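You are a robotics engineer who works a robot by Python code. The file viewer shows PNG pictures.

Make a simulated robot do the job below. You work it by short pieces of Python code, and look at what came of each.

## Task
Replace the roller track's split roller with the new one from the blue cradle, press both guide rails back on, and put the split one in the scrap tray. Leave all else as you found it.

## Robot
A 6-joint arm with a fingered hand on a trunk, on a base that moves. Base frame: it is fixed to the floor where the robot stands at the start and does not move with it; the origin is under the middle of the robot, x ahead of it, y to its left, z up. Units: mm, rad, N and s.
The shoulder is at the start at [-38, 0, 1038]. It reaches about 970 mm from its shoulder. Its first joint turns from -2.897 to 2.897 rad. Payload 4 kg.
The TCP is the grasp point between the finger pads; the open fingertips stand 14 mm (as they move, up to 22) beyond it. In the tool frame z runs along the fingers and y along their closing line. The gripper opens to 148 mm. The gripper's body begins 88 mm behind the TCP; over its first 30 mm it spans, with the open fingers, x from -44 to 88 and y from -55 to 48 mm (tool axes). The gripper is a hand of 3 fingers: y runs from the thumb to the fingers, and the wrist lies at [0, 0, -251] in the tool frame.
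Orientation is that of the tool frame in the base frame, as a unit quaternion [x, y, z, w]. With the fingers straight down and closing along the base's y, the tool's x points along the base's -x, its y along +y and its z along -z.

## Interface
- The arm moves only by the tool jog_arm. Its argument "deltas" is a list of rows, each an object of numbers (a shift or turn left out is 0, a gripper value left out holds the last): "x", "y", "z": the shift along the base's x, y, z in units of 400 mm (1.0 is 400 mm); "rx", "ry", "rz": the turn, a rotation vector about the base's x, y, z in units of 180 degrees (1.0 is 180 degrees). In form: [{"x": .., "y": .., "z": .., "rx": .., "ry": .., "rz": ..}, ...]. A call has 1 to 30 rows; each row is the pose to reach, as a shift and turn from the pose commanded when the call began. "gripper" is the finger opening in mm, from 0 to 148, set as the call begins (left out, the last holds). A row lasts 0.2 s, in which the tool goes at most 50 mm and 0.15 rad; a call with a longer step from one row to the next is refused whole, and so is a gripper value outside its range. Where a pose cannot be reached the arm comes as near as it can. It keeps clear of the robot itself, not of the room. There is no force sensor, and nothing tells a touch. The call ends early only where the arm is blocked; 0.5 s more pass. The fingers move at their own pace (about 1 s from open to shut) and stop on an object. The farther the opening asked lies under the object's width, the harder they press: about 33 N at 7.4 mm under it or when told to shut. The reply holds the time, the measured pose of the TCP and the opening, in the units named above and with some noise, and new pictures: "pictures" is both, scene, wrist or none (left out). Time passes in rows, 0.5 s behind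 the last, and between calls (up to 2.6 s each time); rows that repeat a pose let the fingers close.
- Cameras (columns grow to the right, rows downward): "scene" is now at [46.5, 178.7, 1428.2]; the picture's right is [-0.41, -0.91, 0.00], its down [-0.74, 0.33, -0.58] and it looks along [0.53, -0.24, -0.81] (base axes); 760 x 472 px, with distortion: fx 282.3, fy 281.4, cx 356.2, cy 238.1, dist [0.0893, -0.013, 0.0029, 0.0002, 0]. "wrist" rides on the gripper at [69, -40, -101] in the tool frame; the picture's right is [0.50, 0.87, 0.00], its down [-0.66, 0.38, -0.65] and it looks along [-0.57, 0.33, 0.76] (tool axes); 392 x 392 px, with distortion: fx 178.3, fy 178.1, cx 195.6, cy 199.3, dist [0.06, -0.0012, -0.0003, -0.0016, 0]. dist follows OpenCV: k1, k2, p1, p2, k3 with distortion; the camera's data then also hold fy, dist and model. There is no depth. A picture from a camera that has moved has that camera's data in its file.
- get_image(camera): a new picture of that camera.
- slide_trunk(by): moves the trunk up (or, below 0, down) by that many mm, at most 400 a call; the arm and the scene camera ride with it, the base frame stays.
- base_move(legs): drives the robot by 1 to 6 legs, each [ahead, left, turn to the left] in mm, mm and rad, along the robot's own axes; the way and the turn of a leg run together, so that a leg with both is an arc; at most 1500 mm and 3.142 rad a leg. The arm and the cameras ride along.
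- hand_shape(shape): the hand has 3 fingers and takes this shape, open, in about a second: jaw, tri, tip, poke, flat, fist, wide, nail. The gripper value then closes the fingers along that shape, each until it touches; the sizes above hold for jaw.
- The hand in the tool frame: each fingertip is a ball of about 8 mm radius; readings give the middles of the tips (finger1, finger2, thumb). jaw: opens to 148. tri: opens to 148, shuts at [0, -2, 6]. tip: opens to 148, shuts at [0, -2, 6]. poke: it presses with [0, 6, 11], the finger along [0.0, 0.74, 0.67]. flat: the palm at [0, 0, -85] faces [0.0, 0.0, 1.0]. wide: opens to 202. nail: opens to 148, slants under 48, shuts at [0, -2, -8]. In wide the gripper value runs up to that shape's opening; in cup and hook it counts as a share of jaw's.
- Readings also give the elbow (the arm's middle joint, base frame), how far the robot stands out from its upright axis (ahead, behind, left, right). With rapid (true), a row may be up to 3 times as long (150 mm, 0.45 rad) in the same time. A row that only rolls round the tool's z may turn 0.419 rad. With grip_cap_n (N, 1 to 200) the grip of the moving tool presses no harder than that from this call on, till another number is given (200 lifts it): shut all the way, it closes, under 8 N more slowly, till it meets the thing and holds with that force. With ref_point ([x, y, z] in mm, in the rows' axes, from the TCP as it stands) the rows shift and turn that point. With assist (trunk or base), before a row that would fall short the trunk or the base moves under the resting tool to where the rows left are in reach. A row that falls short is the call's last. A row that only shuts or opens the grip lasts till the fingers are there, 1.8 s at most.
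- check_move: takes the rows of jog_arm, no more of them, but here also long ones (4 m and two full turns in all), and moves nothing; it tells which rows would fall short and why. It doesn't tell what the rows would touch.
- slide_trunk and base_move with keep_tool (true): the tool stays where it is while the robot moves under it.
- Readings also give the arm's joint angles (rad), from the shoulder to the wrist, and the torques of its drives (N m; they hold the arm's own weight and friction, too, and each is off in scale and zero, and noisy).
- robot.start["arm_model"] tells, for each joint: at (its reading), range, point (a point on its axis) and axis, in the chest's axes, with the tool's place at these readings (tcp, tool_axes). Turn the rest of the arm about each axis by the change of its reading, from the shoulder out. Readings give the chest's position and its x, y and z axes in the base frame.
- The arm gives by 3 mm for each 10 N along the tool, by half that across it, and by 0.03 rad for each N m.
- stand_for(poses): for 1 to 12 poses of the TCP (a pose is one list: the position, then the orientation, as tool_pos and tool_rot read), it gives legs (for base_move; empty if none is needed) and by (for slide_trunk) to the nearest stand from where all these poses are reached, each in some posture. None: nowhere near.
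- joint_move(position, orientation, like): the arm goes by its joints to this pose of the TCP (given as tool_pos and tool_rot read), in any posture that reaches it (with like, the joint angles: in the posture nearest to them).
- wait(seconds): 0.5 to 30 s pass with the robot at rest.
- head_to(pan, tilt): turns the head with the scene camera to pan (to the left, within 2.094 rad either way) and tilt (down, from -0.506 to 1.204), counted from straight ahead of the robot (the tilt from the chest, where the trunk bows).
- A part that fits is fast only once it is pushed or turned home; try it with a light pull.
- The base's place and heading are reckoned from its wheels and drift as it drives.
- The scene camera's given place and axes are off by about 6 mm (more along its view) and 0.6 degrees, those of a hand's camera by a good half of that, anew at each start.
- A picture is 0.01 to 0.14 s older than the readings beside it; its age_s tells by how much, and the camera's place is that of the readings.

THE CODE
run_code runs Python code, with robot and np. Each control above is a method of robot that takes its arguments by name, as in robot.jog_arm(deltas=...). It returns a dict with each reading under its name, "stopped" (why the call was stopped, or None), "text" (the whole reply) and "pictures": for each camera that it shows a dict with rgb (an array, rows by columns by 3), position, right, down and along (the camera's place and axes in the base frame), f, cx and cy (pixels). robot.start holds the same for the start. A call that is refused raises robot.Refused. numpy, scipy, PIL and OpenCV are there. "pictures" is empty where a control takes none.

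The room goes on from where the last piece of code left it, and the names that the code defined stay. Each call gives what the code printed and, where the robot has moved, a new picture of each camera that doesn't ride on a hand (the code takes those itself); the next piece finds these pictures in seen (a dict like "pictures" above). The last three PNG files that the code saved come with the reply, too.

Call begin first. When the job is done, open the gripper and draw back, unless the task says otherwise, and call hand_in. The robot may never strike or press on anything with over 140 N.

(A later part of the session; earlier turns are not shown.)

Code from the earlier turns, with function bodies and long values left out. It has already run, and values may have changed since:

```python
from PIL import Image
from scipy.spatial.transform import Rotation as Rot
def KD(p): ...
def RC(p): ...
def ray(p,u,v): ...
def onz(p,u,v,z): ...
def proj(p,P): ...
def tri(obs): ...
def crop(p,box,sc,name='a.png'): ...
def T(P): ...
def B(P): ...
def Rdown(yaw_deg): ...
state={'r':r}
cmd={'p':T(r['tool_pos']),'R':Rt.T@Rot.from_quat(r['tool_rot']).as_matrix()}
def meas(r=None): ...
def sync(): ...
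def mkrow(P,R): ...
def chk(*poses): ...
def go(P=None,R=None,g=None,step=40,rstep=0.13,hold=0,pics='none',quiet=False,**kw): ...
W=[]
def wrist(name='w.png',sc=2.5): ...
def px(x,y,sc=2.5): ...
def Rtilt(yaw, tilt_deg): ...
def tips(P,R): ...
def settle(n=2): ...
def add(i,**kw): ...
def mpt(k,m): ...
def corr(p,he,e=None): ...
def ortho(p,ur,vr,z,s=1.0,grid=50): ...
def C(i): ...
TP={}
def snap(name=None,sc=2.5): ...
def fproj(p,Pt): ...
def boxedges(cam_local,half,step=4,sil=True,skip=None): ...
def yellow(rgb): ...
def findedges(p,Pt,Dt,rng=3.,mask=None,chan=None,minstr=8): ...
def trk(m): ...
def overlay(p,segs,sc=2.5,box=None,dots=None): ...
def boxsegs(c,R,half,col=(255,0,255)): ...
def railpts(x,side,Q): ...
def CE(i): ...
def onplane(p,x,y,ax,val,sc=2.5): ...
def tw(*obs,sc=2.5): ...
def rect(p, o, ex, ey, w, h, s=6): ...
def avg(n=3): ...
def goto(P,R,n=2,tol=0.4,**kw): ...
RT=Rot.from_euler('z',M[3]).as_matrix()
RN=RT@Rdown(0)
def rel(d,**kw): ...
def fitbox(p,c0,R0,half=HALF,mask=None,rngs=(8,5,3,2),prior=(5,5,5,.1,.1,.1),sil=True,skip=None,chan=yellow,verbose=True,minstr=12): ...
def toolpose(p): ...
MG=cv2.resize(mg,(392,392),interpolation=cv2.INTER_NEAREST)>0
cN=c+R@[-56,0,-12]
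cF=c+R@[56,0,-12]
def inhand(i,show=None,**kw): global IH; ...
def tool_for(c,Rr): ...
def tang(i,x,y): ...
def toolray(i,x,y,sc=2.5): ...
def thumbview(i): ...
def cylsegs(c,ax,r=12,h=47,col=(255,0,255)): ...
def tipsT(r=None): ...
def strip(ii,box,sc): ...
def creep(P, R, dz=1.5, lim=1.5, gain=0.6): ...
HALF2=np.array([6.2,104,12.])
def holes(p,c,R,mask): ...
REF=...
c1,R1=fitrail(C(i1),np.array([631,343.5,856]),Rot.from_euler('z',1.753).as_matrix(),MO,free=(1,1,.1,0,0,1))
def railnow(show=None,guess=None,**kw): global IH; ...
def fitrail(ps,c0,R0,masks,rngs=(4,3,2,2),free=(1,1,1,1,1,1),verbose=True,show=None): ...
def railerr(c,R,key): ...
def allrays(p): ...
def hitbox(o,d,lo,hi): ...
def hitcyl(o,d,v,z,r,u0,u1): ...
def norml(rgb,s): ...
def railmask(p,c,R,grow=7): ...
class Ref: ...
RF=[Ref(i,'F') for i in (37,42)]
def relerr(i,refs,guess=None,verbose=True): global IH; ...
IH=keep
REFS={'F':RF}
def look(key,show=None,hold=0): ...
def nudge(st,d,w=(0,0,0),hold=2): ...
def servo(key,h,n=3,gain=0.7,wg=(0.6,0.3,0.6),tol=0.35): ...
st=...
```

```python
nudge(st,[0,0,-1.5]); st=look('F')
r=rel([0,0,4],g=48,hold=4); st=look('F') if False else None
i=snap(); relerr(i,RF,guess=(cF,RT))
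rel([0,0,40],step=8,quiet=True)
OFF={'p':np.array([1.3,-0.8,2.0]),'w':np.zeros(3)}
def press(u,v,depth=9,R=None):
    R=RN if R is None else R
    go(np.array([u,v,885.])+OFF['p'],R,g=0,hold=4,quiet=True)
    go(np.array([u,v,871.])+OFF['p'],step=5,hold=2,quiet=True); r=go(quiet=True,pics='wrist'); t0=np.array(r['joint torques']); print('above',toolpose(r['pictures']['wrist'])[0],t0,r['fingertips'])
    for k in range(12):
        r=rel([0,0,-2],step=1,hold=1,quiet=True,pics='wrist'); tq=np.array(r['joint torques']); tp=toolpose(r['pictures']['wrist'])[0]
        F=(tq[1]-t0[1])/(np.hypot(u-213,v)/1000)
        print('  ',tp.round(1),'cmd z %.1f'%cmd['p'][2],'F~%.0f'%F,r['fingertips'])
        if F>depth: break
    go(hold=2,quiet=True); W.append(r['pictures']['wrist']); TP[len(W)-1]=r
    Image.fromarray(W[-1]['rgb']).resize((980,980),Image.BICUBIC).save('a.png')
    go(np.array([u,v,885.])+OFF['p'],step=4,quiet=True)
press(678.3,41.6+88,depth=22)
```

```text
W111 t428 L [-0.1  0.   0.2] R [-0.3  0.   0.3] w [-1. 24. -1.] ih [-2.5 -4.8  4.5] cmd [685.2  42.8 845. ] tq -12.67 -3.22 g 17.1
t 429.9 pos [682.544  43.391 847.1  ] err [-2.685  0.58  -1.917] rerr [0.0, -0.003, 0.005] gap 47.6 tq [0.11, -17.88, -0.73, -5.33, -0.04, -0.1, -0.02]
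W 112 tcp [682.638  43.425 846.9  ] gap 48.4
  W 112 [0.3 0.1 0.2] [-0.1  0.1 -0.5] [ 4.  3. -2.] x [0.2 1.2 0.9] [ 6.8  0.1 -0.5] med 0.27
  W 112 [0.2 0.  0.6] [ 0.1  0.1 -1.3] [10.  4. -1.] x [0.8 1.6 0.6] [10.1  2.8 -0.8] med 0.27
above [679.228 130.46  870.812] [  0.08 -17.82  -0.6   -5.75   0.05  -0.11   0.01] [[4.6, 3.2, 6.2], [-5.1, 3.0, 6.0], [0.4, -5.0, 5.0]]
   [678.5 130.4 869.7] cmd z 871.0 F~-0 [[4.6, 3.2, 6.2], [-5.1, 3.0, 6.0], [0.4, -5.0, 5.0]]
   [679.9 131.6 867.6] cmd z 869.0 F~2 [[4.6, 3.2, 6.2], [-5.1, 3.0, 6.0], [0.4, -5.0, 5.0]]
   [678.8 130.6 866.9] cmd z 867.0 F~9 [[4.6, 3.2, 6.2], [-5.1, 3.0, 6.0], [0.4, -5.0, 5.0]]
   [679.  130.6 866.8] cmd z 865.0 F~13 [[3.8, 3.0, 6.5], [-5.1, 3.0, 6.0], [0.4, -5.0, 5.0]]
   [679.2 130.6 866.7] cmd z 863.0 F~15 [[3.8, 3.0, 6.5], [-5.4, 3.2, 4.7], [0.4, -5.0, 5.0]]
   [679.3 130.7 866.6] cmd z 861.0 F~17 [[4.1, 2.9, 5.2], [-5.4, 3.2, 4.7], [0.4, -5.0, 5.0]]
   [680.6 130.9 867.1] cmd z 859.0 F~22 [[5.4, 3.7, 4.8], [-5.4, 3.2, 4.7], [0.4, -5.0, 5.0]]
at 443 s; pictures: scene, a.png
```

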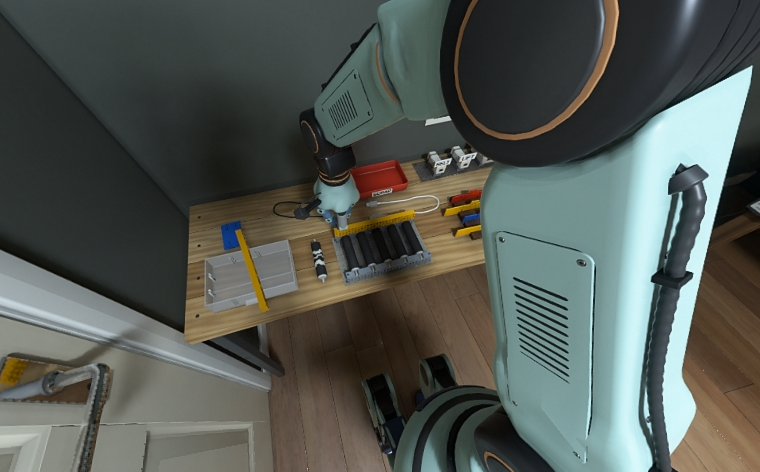

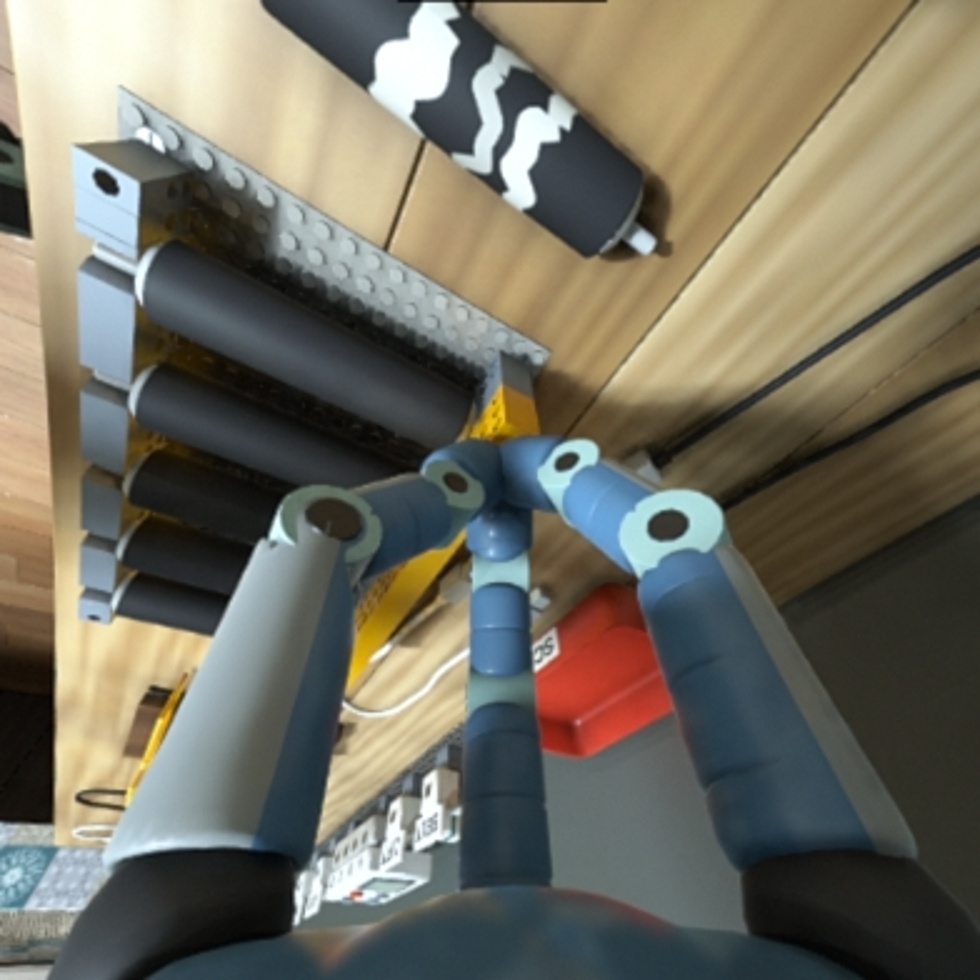

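```python
press(678.3,41.6-88,depth=22)
go(np.array([682.8,42.5,885.])+OFF['p'],g=48,hold=3,quiet=True)
go(np.array([682.8,42.5,858.])+OFF['p'],step=6,hold=3,quiet=True)
i=snap('b.png'); relerr(i,RF,guess=(cF,RT));
```

```text
above [677.549 -44.96  872.001] [  1.26 -17.02  -0.77  -5.54   0.04  -0.14  -0.02] [[5.3, 2.8, 5.9], [-5.4, 3.2, 4.7], [0.4, -5.0, 5.0]]
   [679.1 -45.3 869.3] cmd z 871.0 F~1 [[5.3, 2.8, 5.9], [-5.4, 3.2, 4.7], [0.4, -5.0, 5.0]]
   [678.4 -45.4 867.9] cmd z 869.0 F~1 [[5.3, 2.8, 5.9], [-5.4, 3.2, 4.7], [0.4, -5.0, 5.0]]
   [677.6 -44.2 867.7] cmd z 867.0 F~7 [[4.4, 3.1, 5.4], [-5.4, 3.2, 4.7], [0.4, -5.0, 5.0]]
   [678.  -44.3 867.5] cmd z 865.0 F~14 [[4.7, 3.0, 5.9], [-5.4, 3.2, 4.7], [0.4, -5.0, 5.0]]
   [678.9 -44.9 866.6] cmd z 863.0 F~18 [[5.9, 2.6, 5.2], [-5.4, 3.2, 4.7], [0.4, -5.0, 5.0]]
   [678.9 -44.9 866.6] cmd z 861.0 F~21 [[5.9, 2.6, 5.2], [-5.4, 3.2, 4.7], [0.4, -5.0, 5.0]]
   [680.2 -45.8 866. ] cmd z 859.0 F~26 [[4.5, 2.0, 5.3], [-5.9, 1.9, 5.1], [-0.6, -7.4, 5.4]]
W 115 tcp [681.091  43.294 859.5  ] gap 46.3
  W 115 [ 0.  -0.2 -0.4] [-0.1 -0.2  0.1] [-3.  3. -0.] x [ 0.   0.1 -0. ] [-3.   1.  -0.9] med 0.15
  W 115 [-0.  -0.2 -0.2] [ 0.1 -0.2  0. ] [-1.  3.  1.] x [ 0.9 -0.1 -0.6] [-4.   1.9 -1.5] med 0.17
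at 458 s; pictures: scene, a.png, b.png
```

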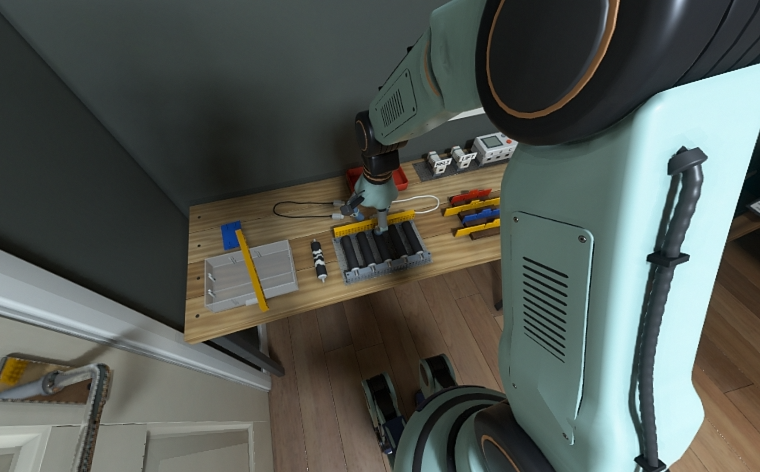

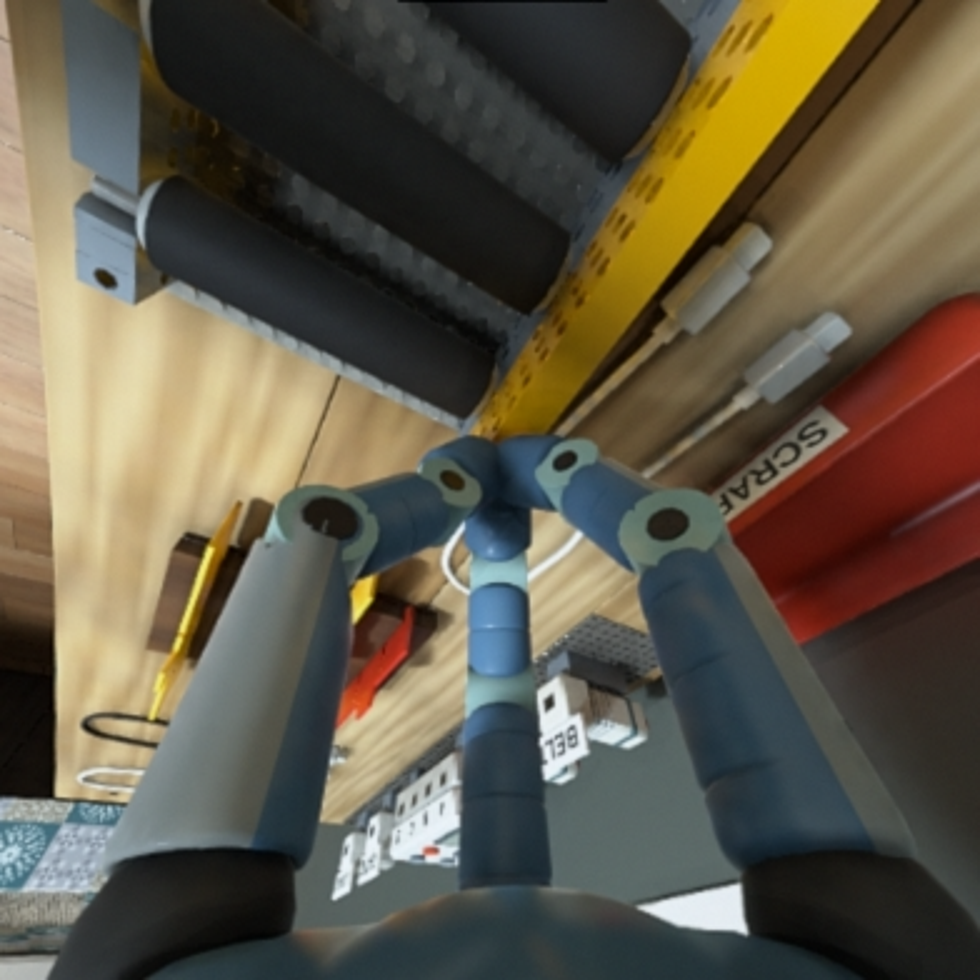

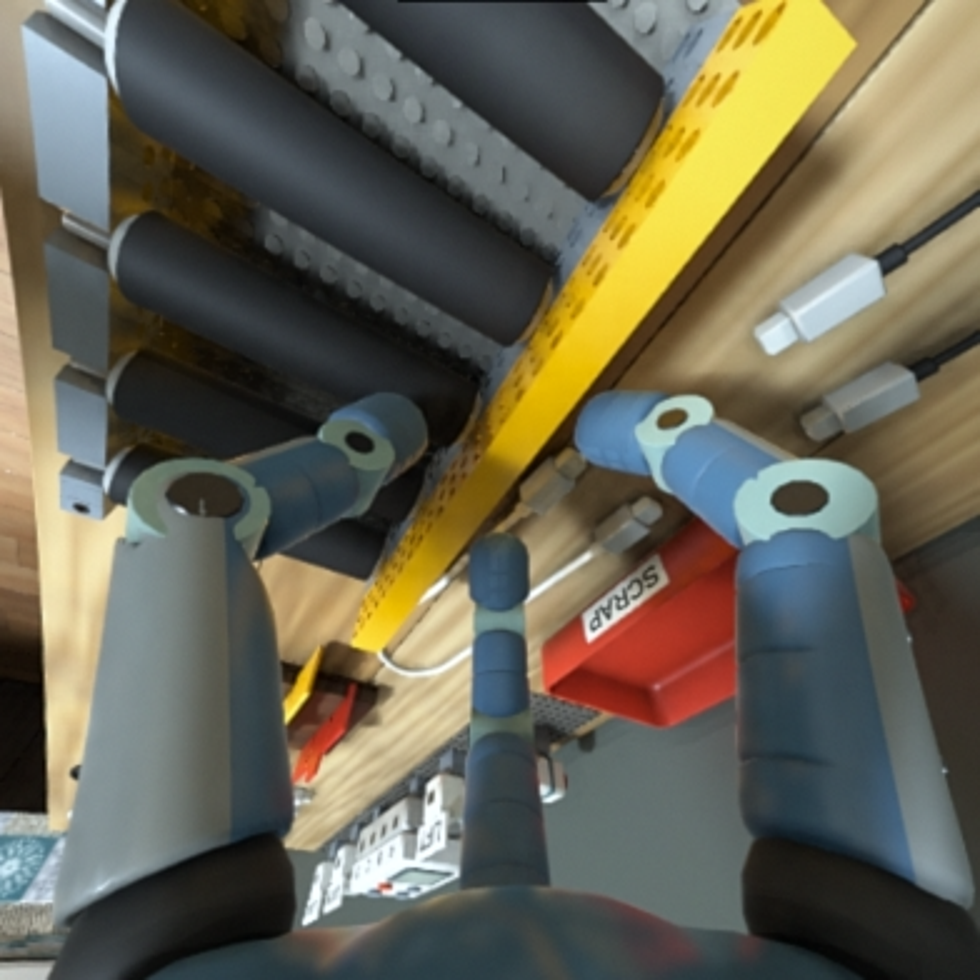

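```python
rel([0,0,60],step=15,quiet=True)
RH=R1@Rdown(0); c1=np.array([630.8,343.5,856.]); P=c1-RH@np.array([-1,-5.0,7.5]); print(P)
go(P+OFF['p']+[0,0,55],RH,g=48,step=30,hold=2,quiet=True)
go(P+OFF['p']+[0,0,20],RH,step=8,hold=2,quiet=True)
i=snap(); c1,R1_=fitrail(C(i),c1,R1,MG,show='a.png'); print(toolpose(W[i])[0]-cmd['p'])
```

```text
[628.91  348.236 863.5  ]
W 116 tcp [627.905 348.596 885.6  ] gap 46.7
rail [630.69 343.13 855.55] rot [  24.3  -18.2 1750.7] n [(222, 32)] med 0.27 pegs [532.2 325.6 836.7] [728.9 361.7 836.4]
[-1.803  1.857 -1.413]
at 465 s; pictures: scene, a.png
```

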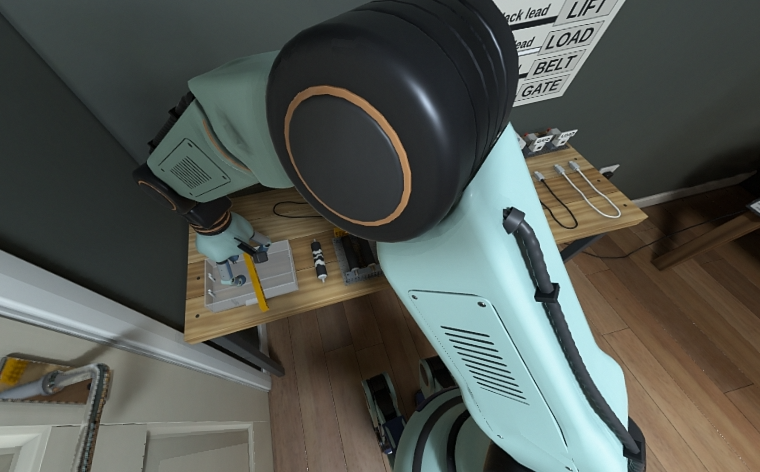

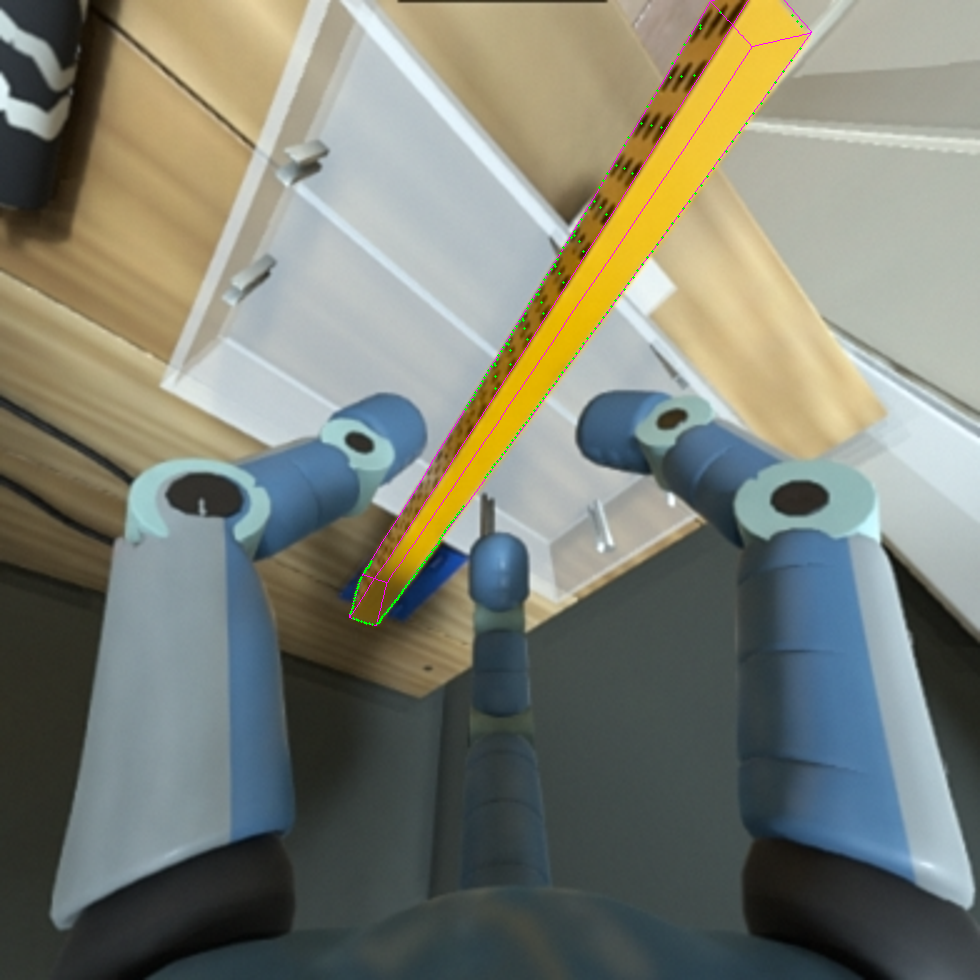

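```python
go(P+[1.3,-1.2,1.4],RH,step=4,hold=2)
r=go(g=27,hold=3); r=go(g=14,hold=4); print(r['fingertips'])
railnow(guess=(c1+[0,1,1.5],R1@Rot.from_rotvec([0,-0.07,0]).as_matrix()),rngs=(6,4,3,2,2))
rel([0,0,15],step=3,hold=1); railnow('a.png'); print(state['r']['fingertips'])
RNs=[Ref(i,'N') for i in (17,16)]; REFS['N']=RNs
keep=IH
for i in (16,17): relerr(i,RNs,guess=(cN,RT))
IH=keep
```

```text
t 466.4 pos [627.678 347.452 862.7  ] err [-2.532  0.416 -2.2  ] rerr [0.006, -0.0, 0.007] gap 46.7 tq [-1.23, -20.34, -0.86, -5.4, -0.05, -0.11, 0.03]
t 468.3 pos [627.645 347.546 863.2  ] err [-2.566  0.51  -1.7  ] rerr [0.006, -0.0, 0.007] gap 23.8 tq [-1.31, -18.98, -0.51, -5.47, -0.13, -0.1, -0.01]
t 469.8 pos [627.678 347.452 862.7  ] err [-2.532  0.416 -2.2  ] rerr [0.006, -0.0, 0.007] gap 21.4 tq [-1.47, -19.82, -0.67, -5.95, -0.07, -0.1, -0.05]
[[5.1, 7.2, 0.6], [-5.3, 6.9, 1.9], [0.2, -15.3, 2.7]]
W 117 tcp [627.678 347.452 862.7  ] gap 21.5
rail [630.82 346.54 858.15] rot [  58.7  -48.  1751.1] n [(197, 32)] med 0.28 pegs [532.2 329.6 839.2] [728.9 365.9 839.1]
  in hand [-1.46 -4.57  4.65] [  0.3 -61.4  -5.8]
t 472.0 pos [628.134 348.254 878.9  ] err [-2.076  1.218 -1.   ] rerr [0.006, -0.0, 0.007] gap 21.5 tq [-1.71, -19.84, -0.17, -6.72, -0.04, 0.0, -0.03]
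W 118 tcp [628.168 348.16  879.   ] gap 21.5
rail [630.31 343.85 871.9 ] rot [  60.5  -49.9 1749.9] n [(171, 32)] med 0.27 pegs [531.7 327.1 853. ] [728.4 363.2 852.9]
  in hand [-1.45 -4.62  4.62] [  0.2 -63.5  -6.5]
[[5.1, 7.2, 0.6], [-5.3, 6.9, 1.9], [0.2, -15.3, 2.7]]
rail [566.39  42.25 842.68] rot [ 9.8 -7.8  0.8] n [(216, 31)] med 0.15 pegs [566.3 142.4 824.7] [566.8 -57.6 822.7]
rail [565.49  41.91 843.46] rot [9.1 4.4 0.3] n [(225, 34)] med 0.23 pegs [565.2 142.1 825.4] [565.6 -57.9 823.5]
  W 16 [ 0.  -0.3  0.5] [ 0.  -0.3 -0.1] [ 3. 17.  0.] x [1.3 1.  1. ] [ 5.6 -1.3 -1.8] med 0.30
  W 16 [ 0.  0. -0.] [0. 0. 0.] [-0. -0. -0.] x [ 0. -0. -0.] [-0. -0. -0.] med 0.00
  W 17 [-0.  0.  0.] [ 0.  0. -0.] [ 0. -0.  0.] x [ 0. -0. -0.] [0. 0. 0.] med 0.00
  W 17 [ 0.1  0.3 -0.3] [0.  0.3 0.1] [ -2. -13.  -0.] x [-0.8 -0.3 -0.9] [-2.9 -1.   0.1] med 0.30
at 473 s; pictures: scene, a.png
```

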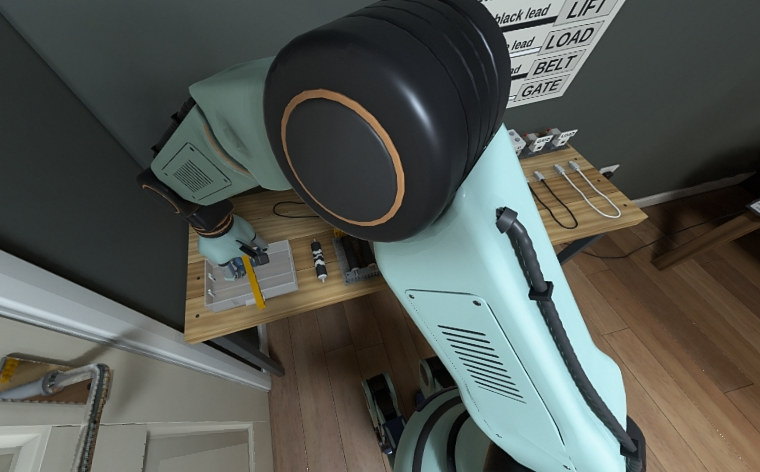

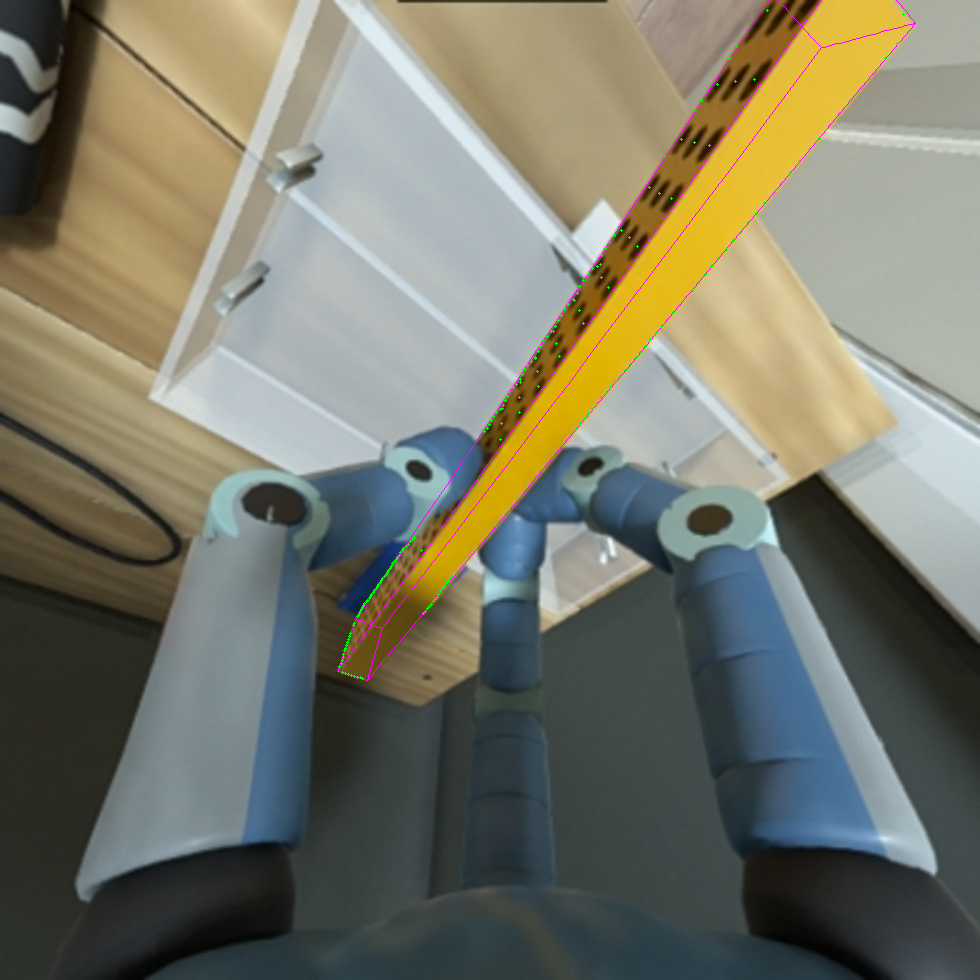

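```python
rel([0,0,45],step=10,quiet=True)
cT,RTg=REF['N']
P,R=tool_for(cT+[0,0,75],RTg); go(P+OFF['p'],R,step=20,rstep=0.08,quiet=True); railnow()
P,R=tool_for(cT+[0,0,20],RTg); go(P+OFF['p'],R,step=8,hold=2,quiet=True)
st=look('N','a.png')
st=servo('N',9.5,n=6)
```

```text
W 119 tcp [570.899  44.179 922.4  ] gap 21.4
rail [565.62  42.88 917.22] rot [11.1 18.2 10. ] n [(211, 33)] med 0.23 pegs [564.1 143.1 899.3] [566.4 -56.9 897.1]
  in hand [-1.62 -4.78  4.03] [  3.9 -35.8  -3.2]
W120 t482 L [ 1.1  1.5 22.8] R [ 1.6  1.5 21.2] w [  8. -14.   2.] ih [-1.6 -4.8  3.9] cmd [572.4  42.9 868.8] tq -13.16 -4.73 g 21.4
W121 t482 L [ 1.1  1.5 22.9] R [ 1.6  1.5 21.3] w [  8. -14.   2.] ih [-1.6 -4.8  3.8] cmd [572.4  42.9 868.8] tq -13.34 -4.71 g 21.4
W122 t484 L [-1.  -0.8 11.9] R [-0.8 -0.9 12.5] w [ -3. -14.   1.] ih [-1.7 -4.8  4. ] cmd [571.6  42.  859.9] tq -13.27 -4.87 g 21.4
W123 t486 L [-0.1 -0.   9.5] R [ 0.2 -0.   9.1] w [ 2. -2.  1.] ih [-1.7 -4.8  4.1] cmd [572.3  42.5 858. ] tq -13.31 -4.6 g 21.4
at 486 s; pictures: scene, a.png
```

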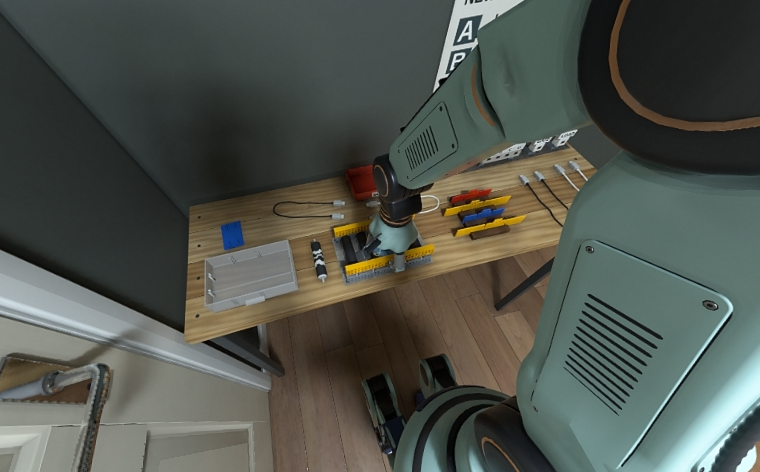

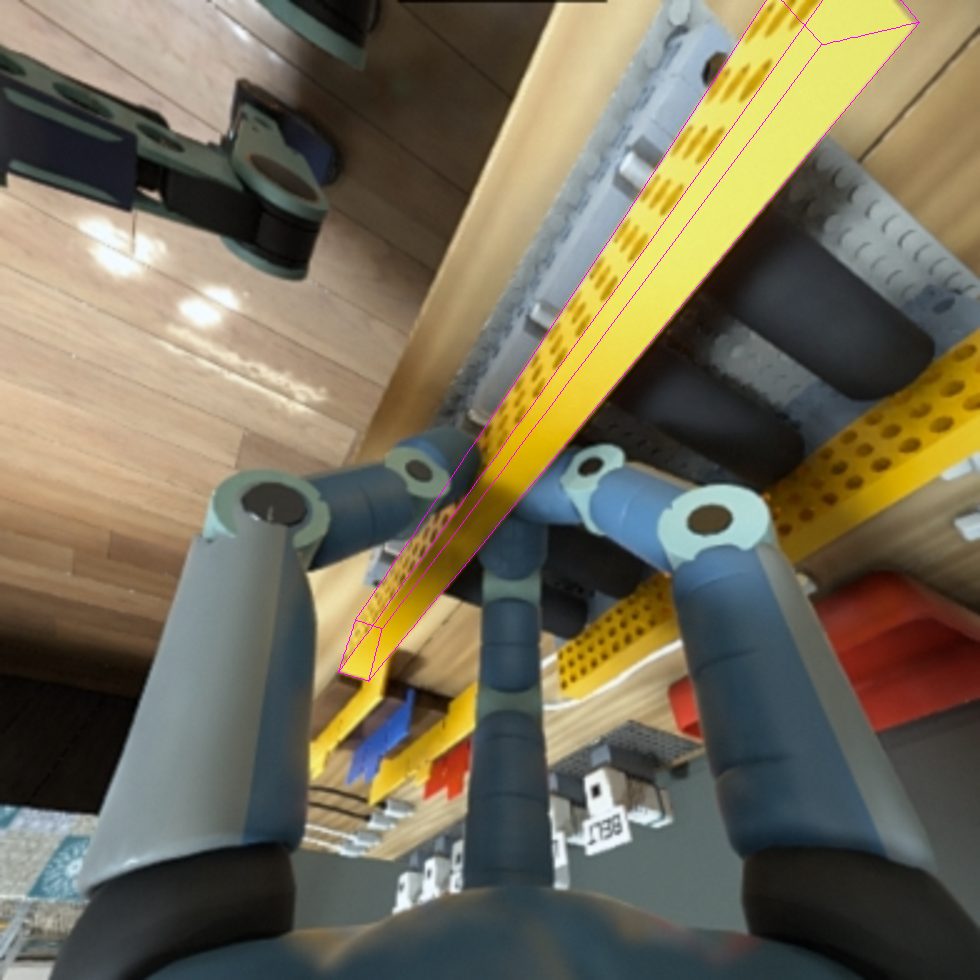

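```python
t0=state['r']['joint torques'][1]
for k in range(9):
    c,R,a,b,w=st; m=(a+b)/2
    if max(a[2],b[2])<0.5 or abs(a[2]-b[2])>4 or state['r']['joint torques'][1]-t0>3.5: break
    gk=0.4 if m[2]>5 else 0
    nudge(st,[-gk*m[0],-gk*m[1],-1.5],[-0.2*w[0],0,-gk*0.7*w[2]]); st=look('N','a.png')
```

```text
W124 t487 L [0.  0.5 8.5] R [0.5 0.5 7.9] w [ 3. -1.  2.] ih [-1.7 -4.7  4.1] cmd [572.3  42.6 856.5] tq -12.85 -4.81 g 21.4
W125 t488 L [0.8 0.3 7. ] R [0.9 0.3 7.2] w [-1.  4.  1.] ih [-1.7 -4.8  4.1] cmd [572.2  42.4 855. ] tq -13.46 -4.74 g 21.4
W126 t489 L [-0.9  0.1  5.6] R [-0.3  0.2  2.9] w [14. -8.  3.] ih [-1.7 -4.6  4.3] cmd [571.9  42.2 853.5] tq -13.34 -4.27 g 21.3
W127 t490 L [-0.6  0.2  5.9] R [-0.2  0.3  1.8] w [20. -8.  2.] ih [-1.6 -4.7  4.1] cmd [571.9  42.3 852. ] tq -12.66 -3.91 g 21.3
at 491 s; pictures: scene, a.png
```

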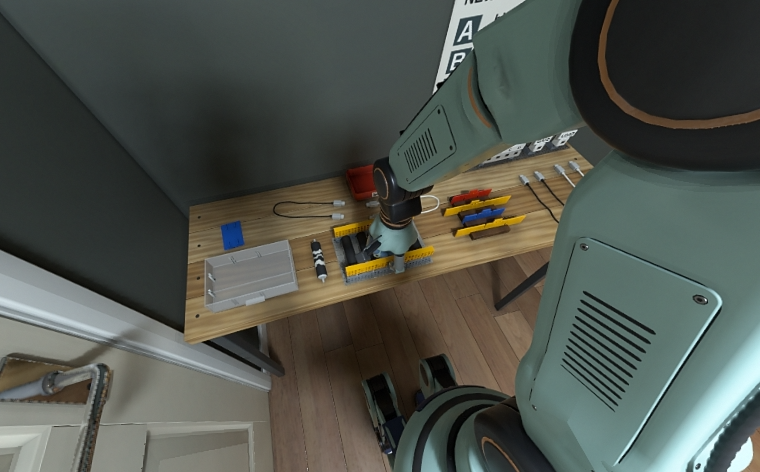

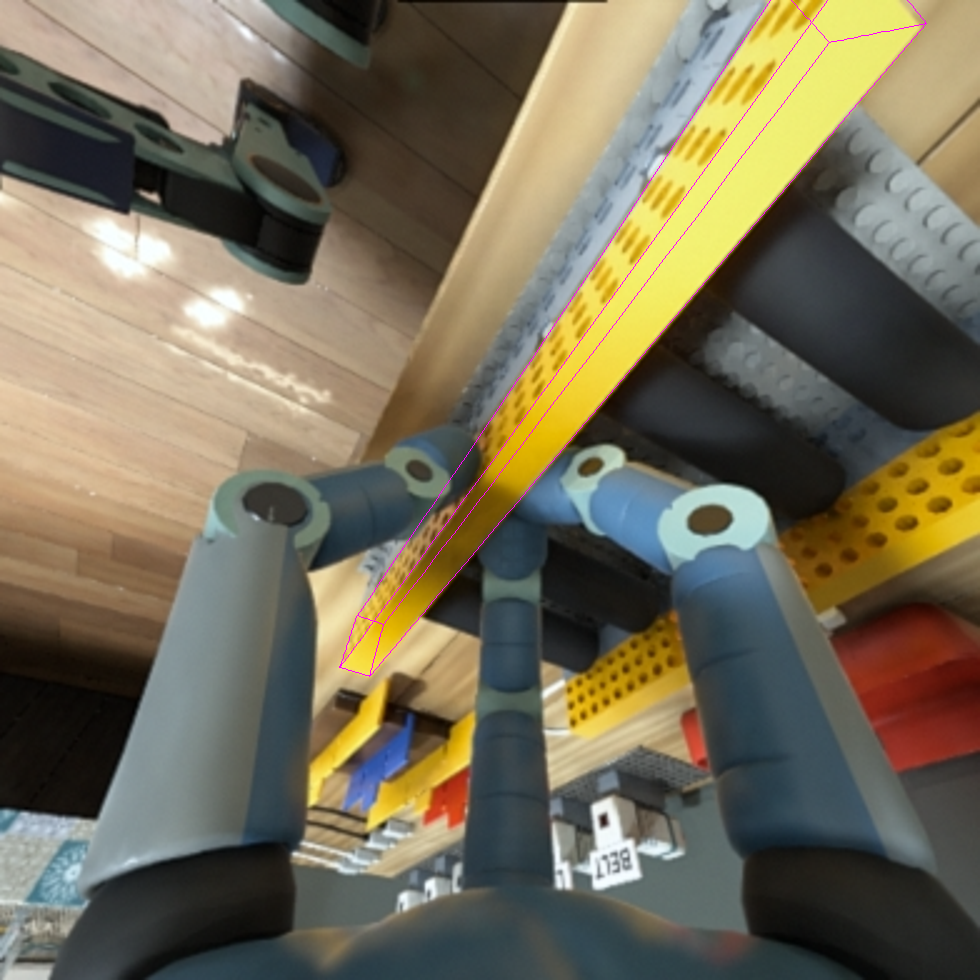

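```python
for k in range(4):
    c,R,a,b,w=st
    if a[2]<4.6: break
    nudge(st,[-0.5*a[0],0,0],[0,0,0.006*a[0]]); st=look('N','a.png')
```

```text
W128 t492 L [-0.2  0.1  3.3] R [-0.2  0.1  2.6] w [ 3. -6.  0.] ih [-1.7 -4.6  4.3] cmd [572.1  42.3 852. ] tq -13.77 -4.22 g 21.3
at 492 s; pictures: scene, a.png
```

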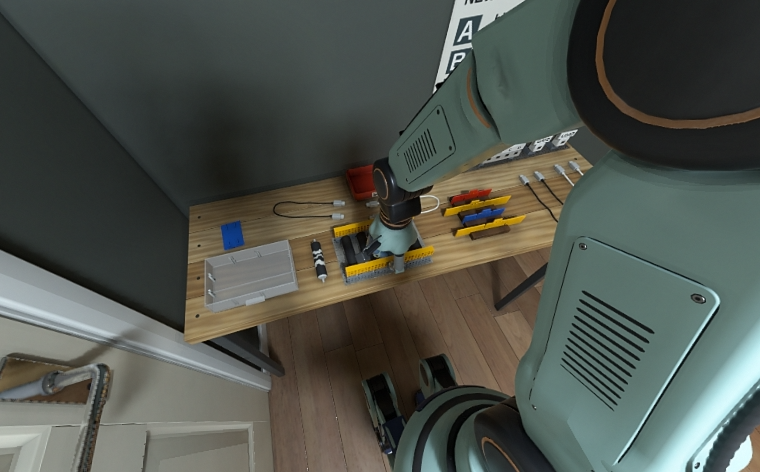

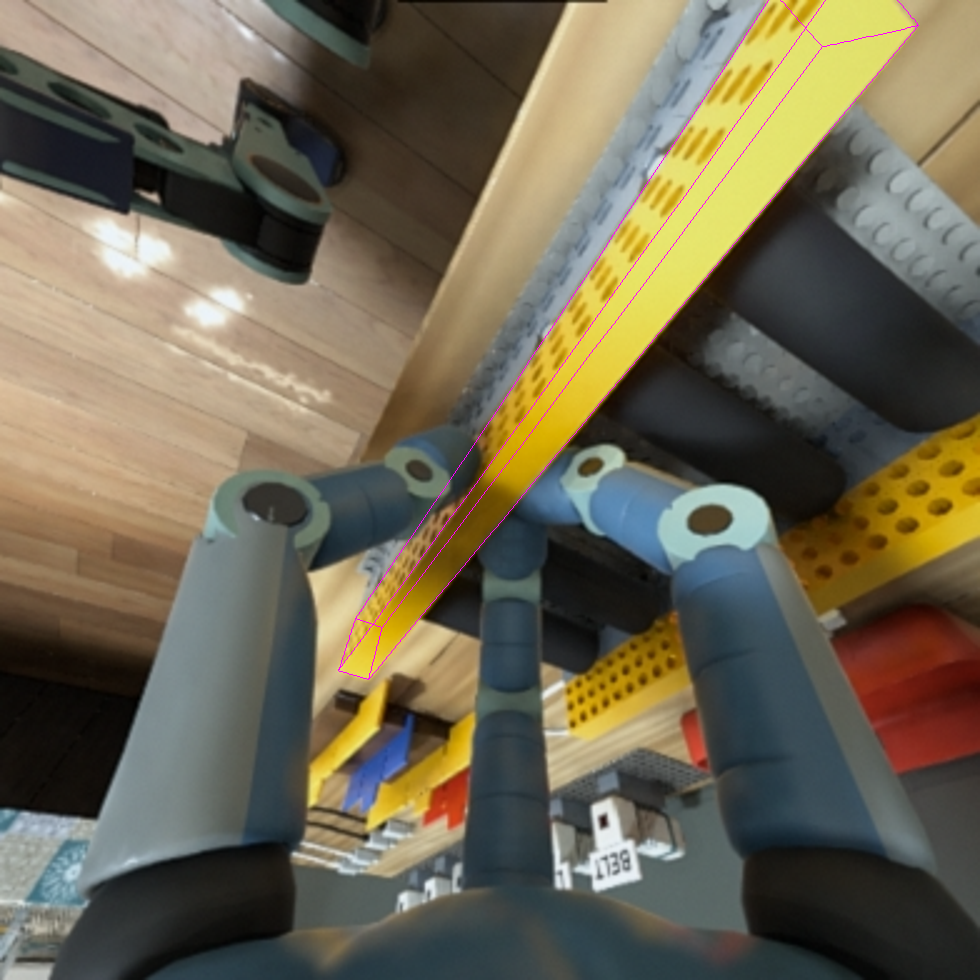

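```python
for k in range(5):
    c,R,a,b,w=st
    if max(a[2],b[2])<0.4 or state['r']['joint torques'][1]-t0>4: break
    nudge(st,[0,0,-1.5]); st=look('N')
r=rel([0,0,3],g=48,hold=4)
i=snap(); c,R,a,b,w=relerr(i,RNs,guess=(cN,RT))
rel([0,0,40],step=8,quiet=True)
if max(a[2],b[2])<3:
    press(566.0,41.4+88,depth=22); press(566.0,41.4-88,depth=22)
    go(np.array([571.5,41.5,885.])+OFF['p'],g=48,hold=3,quiet=True)
    go(np.array([571.5,41.5,855.])+OFF['p'],step=6,hold=3,quiet=True)
    i=snap('b.png'); relerr(i,RNs,guess=(cN,RT));
```

```text
W129 t492 L [-0.2  0.1  2.2] R [-0.1  0.1  1.4] w [ 4. -5.  0.] ih [-1.7 -4.6  4.3] cmd [572.1  42.3 850.5] tq -13.74 -4.91 g 21.3
W130 t494 L [-0.1  0.   0.5] R [-0.   0.   0.2] w [ 1. -3.  0.] ih [-1.7 -4.7  4.2] cmd [572.1  42.3 849. ] tq -13.4 -4.71 g 21.3
W131 t494 L [ 0.  -0.1  0.1] R [ 0.2 -0.1  0.5] w [-2.  4.  1.] ih [-1.7 -4.6  4.1] cmd [572.1  42.3 847.5] tq -12.55 -3.4 g 21.3
W132 t496 L [ 0.  -0.1  0.1] R [ 0.2 -0.1  0.5] w [-2.  4.  1.] ih [-1.7 -4.7  4. ] cmd [572.1  42.3 846. ] tq -11.34 -2.94 g 21.3
W133 t496 L [-0.  -0.1 -0.2] R [ 0.  -0.1  0.2] w [-2.  2.  0.] ih [-1.7 -4.7  3.8] cmd [572.1  42.3 844.5] tq -9.48 -2.54 g 21.6
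t 498.0 pos [571.207  44.503 846.1  ] err [-0.931  2.246 -1.416] rerr [0.004, -0.002, 0.007] gap 47.2 tq [-0.02, -13.32, -0.69, -4.21, 0.1, -0.11, 0.06]
W 134 tcp [571.087  44.247 846.5  ] gap 47.6
  W 134 [-0.1 -0.3  0.3] [ 0.2 -0.3  0.1] [1. 9. 1.] x [ 0.9  0.3 -1.4] [ 5.3 -1.3 -2.9] med 0.23
  W 134 [ 0. -0.  0.] [ 0.1 -0.   0.7] [-3. -3.  0.] x [ 0.4 -0.2 -2.4] [ 1.  -4.5 -3.5] med 0.31
above [567.174 129.928 872.695] [  0.12 -13.48  -0.71  -5.44  -0.02  -0.05   0.04] [[4.9, 3.9, 5.0], [-5.2, 4.2, 5.5], [-0.1, -4.3, 6.0]]
   [567.4 129.7 868.7] cmd z 871.0 F~-1 [[4.9, 3.9, 5.0], [-5.2, 4.2, 5.5], [-0.1, -4.3, 6.0]]
   [565.1 130.4 868.4] cmd z 869.0 F~2 [[4.9, 3.9, 5.0], [-5.2, 4.2, 5.5], [-0.1, -4.3, 6.0]]
   [565.  130.4 868.2] cmd z 867.0 F~5 [[4.9, 3.9, 5.0], [-5.3, 3.6, 4.7], [-0.1, -4.3, 4.9]]
   [564.9 130.3 868. ] cmd z 865.0 F~13 [[4.9, 3.9, 5.0], [-5.3, 3.6, 4.7], [-0.1, -4.3, 4.9]]
   [565.6 130.6 866.6] cmd z 863.0 F~15 [[4.9, 3.9, 5.0], [-5.3, 3.6, 4.7], [-0.1, -4.3, 4.9]]
   [565.7 130.7 866.5] cmd z 861.0 F~22 [[4.9, 3.9, 5.0], [-5.3, 3.6, 4.7], [-0.1, -4.3, 4.9]]
   [565.7 130.6 866.4] cmd z 859.0 F~27 [[4.9, 3.9, 5.0], [-5.3, 3.6, 4.7], [-0.1, -4.3, 4.9]]
above [565.915 -45.56  871.544] [  1.13 -12.16  -0.87  -4.69  -0.05  -0.12   0.03] [[4.9, 3.9, 5.0], [-5.3, 3.6, 4.7], [-0.1, -4.3, 4.9]]
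   [565.1 -44.6 869.5] cmd z 871.0 F~-2 [[4.9, 3.9, 5.0], [-5.3, 3.6, 4.7], [-0.1, -4.3, 4.9]]
   [565.7 -46.5 867.5] cmd z 869.0 F~-1 [[4.9, 3.9, 5.0], [-5.3, 3.6, 4.7], [-0.1, -4.3, 4.9]]
   [566.3 -46.1 867.2] cmd z 867.0 F~4 [[4.9, 3.9, 5.0], [-5.3, 3.6, 4.7], [-0.1, -4.0, 6.2]]
   [566.9 -46.  867.2] cmd z 865.0 F~14 [[5.1, 2.9, 4.9], [-4.7, 3.1, 4.9], [-0.1, -4.9, 6.1]]
   [566.8 -45.6 867.7] cmd z 863.0 F~17 [[4.8, 4.2, 4.3], [-4.8, 3.9, 5.3], [-0.1, -4.9, 6.1]]
   [567.1 -45.6 867.5] cmd z 861.0 F~21 [[5.5, 2.1, 5.7], [-5.1, 2.2, 5.6], [-0.1, -4.9, 6.1]]
   [567.  -45.6 867.4] cmd z 859.0 F~26 [[5.5, 2.1, 5.7], [-5.1, 2.2, 5.6], [-0.1, -4.9, 6.1]]
W 137 tcp [570.574  41.831 855.1  ] gap 47.4
  W 137 [ 0.3 -0.1 -0.9] [ 0.2 -0.1 -0.7] [-1.  1. -1.] x [ 0.7 -0.9  1.1] [-0.9  2.3  0.5] med 0.22
  W 137 [ 0.3  0.1 -1.3] [ 0.3  0.1 -0.5] [ -4. -13.  -0.] x [-0.3 -1.4  0.2] [-5.2  2.3  0.7] med 0.27
at 527 s; pictures: scene, a.png, b.png
```

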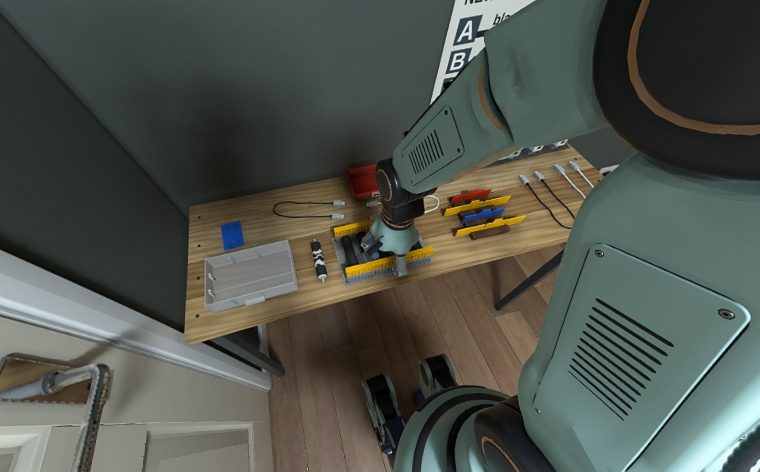

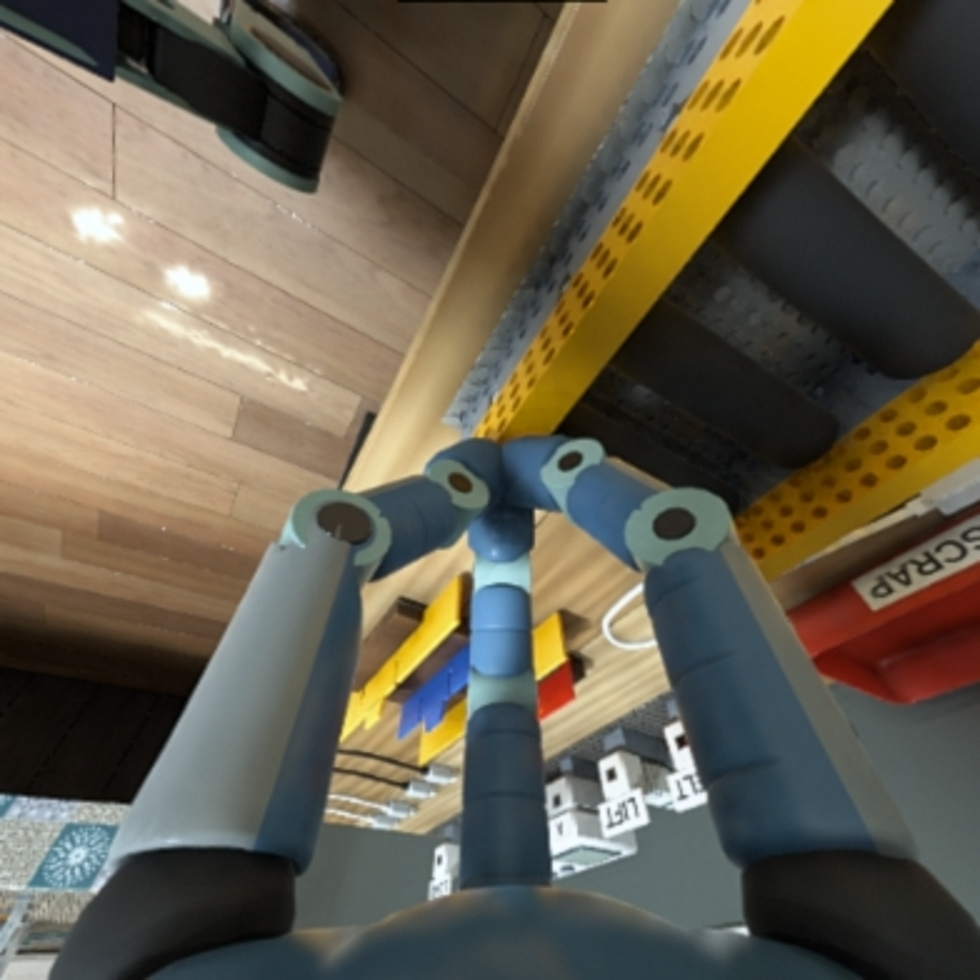

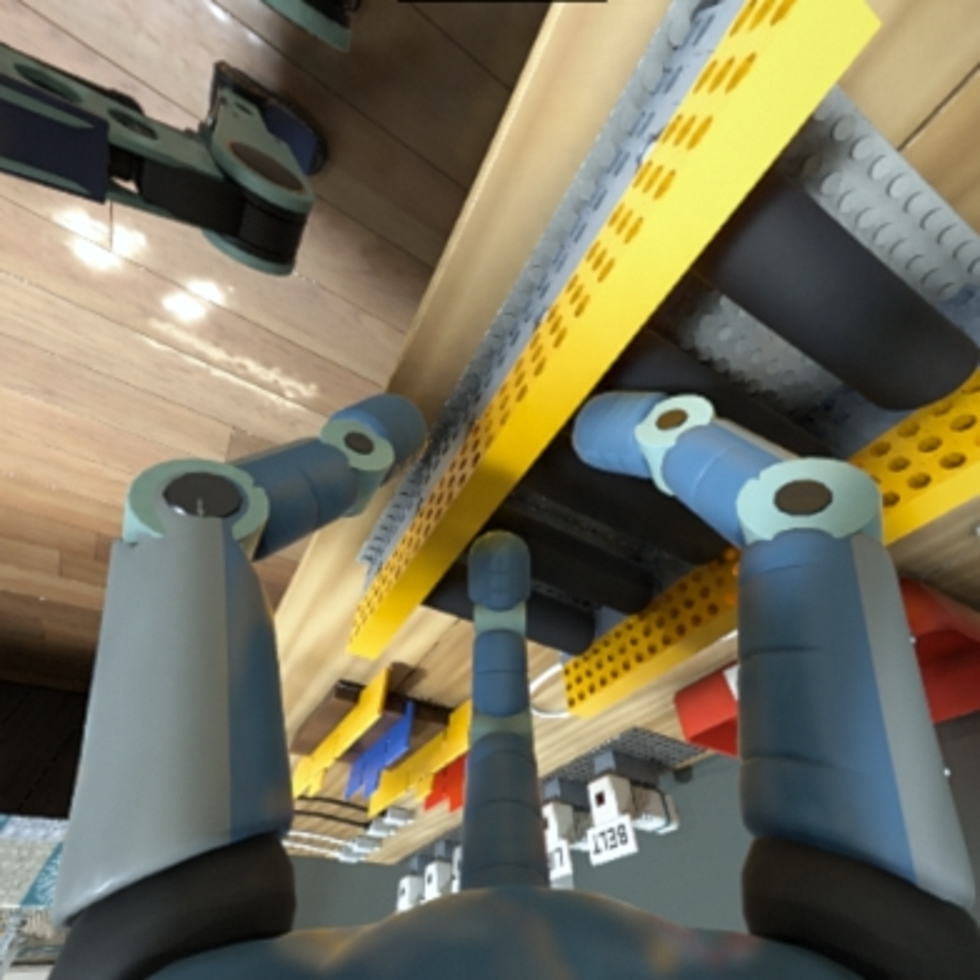

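```python
def lightpull(u,key,cg):
    go(np.array([u,41.5,885.])+OFF['p'],RN,g=40,hold=2,quiet=True)
    go(np.array([u,41.5,851.5])+OFF['p'],step=6,hold=2,quiet=True)
    go(g=26,hold=3,quiet=True); r=go(g=20,hold=5,quiet=True); print(r['fingertips'],r['joint torques'])
    i=snap(); relerr(i,REFS[key][:1],guess=(cg,RT))
    for k in range(2):
        r=rel([0,0,3],step=1.5,hold=1,quiet=True); print(r['fingertips'],r['joint torques']); i=snap(); c,R,a,b,w=relerr(i,REFS[key][:1],guess=(cg,RT))
        if max(a[2],b[2])>1.5: print('LIFTED'); return False
    go(g=44,hold=3,quiet=True); i=snap(); relerr(i,REFS[key],guess=(cg,RT))
    go(np.array([u,41.5,885.])+OFF['p'],step=8,quiet=True); return True
if lightpull(570.8,'N',cN): lightpull(682.5,'F',cF)
```

```text
[[9.2, 7.2, 3.8], [-11.0, 6.1, 3.7], [-0.4, -16.8, 4.8]] [0.38, -12.08, -0.33, -3.24, 0.03, 0.17, 0.03]
W 138 tcp [571.312  42.734 853.4  ] gap 21.9
  W 138 [ 0.1 -0.1 -0.4] [ 0.2 -0.1 -0.7] [ 1. -1.  0.] x [ 1.1 -0.3 -0.2] [2.1 1.5 2.7] med 0.17
[[10.2, 6.8, 2.9], [-11.0, 6.1, 3.7], [-0.4, -16.8, 4.8]] [0.87, -12.99, -0.65, -3.74, -0.15, 0.7, 0.03]
W 139 tcp [571.929  43.381 855.6  ] gap 21.0
  W 139 [-0.  -0.1  0.1] [ 0.2 -0.1 -0.6] [ 3. -1.  1.] x [ 1.   0.3 -0.2] [2.4 1.9 4.6] med 0.17
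[[13.3, 7.4, 5.2], [-15.6, 7.9, 5.2], [-0.1, -18.2, 6.1]] [0.16, -13.58, -0.6, -5.0, -0.06, 0.01, 0.05]
W 140 tcp [572.794  41.566 857.8  ] gap 18.9
  W 140 [ 0.1 -0.2 -0.3] [ 0.4 -0.2 -0.6] [2. 4. 1.] x [-0.4  0.1  0.4] [3.2 2.7 0.8] med 0.19
W 141 tcp [572.666  41.627 857.8  ] gap 43.1
  W 141 [ 0.1 -0.2 -0.3] [ 0.3 -0.2 -0.7] [2. 2. 1.] x [-0.5 -0.   0.5] [2.4 3.5 1.6] med 0.22
  W 141 [ 0.1  0.1 -0.8] [ 0.2  0.1 -0.5] [ -2. -13.   0.] x [-1.5 -0.8 -0.5] [-2.8  2.9  3.2] med 0.24
[[12.8, 8.7, 3.7], [-13.7, 9.2, 4.5], [-0.6, -16.5, 4.6]] [0.4, -16.63, -0.69, -4.13, -0.07, 0.18, 0.0]
W 142 tcp [682.675  41.844 852.4  ] gap 20.4
  W 142 [-0.1  0.1 -0. ] [-0.2  0.1  0.2] [-1.  1. -1.] x [ 0.7 -0.6 -0.4] [-1.  -0.4 -1. ] med 0.18
[[13.4, 8.8, 4.4], [-12.9, 8.8, 5.5], [-0.1, -15.8, 5.7]] [0.39, -18.21, -0.57, -4.68, -0.04, 0.64, 0.04]
W 143 tcp [681.666  41.694 855.   ] gap 20.7
  W 143 [-0.2  0.1  0.4] [-0.2  0.1  0.7] [-2. -4. -0.] x [ 0.8 -0.7 -0.5] [-2.  -0.4 -1.3] med 0.21
[[12.7, 9.1, 4.9], [-13.7, 8.7, 4.6], [0.3, -16.9, 6.3]] [0.2, -18.2, -0.84, -5.93, -0.05, 0.25, 0.03]
W 144 tcp [682.72   42.604 858.   ] gap 17.9
  W 144 [-0.1 -0.1 -0.1] [-0.2 -0.1  0.4] [-2. -1. -1.] x [-0.6 -0.7  0.6] [-3.2  1.8 -0.8] med 0.23
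W 145 tcp [682.532  42.537 858.   ] gap 45.9
  W 145 [-0.1 -0.  -0.2] [-0.2 -0.   0.7] [-4.  2. -1.] x [-0.5 -0.6  0.3] [-4.1  0.9 -1.3] med 0.24
  W 145 [-0.1  0.   0.1] [-0.1  0.   0.6] [-3.  3.  0.] x [ 0.4 -0.7 -0.3] [-4.9  1.4 -2.4] med 0.22
at 558 s; pictures: scene
```

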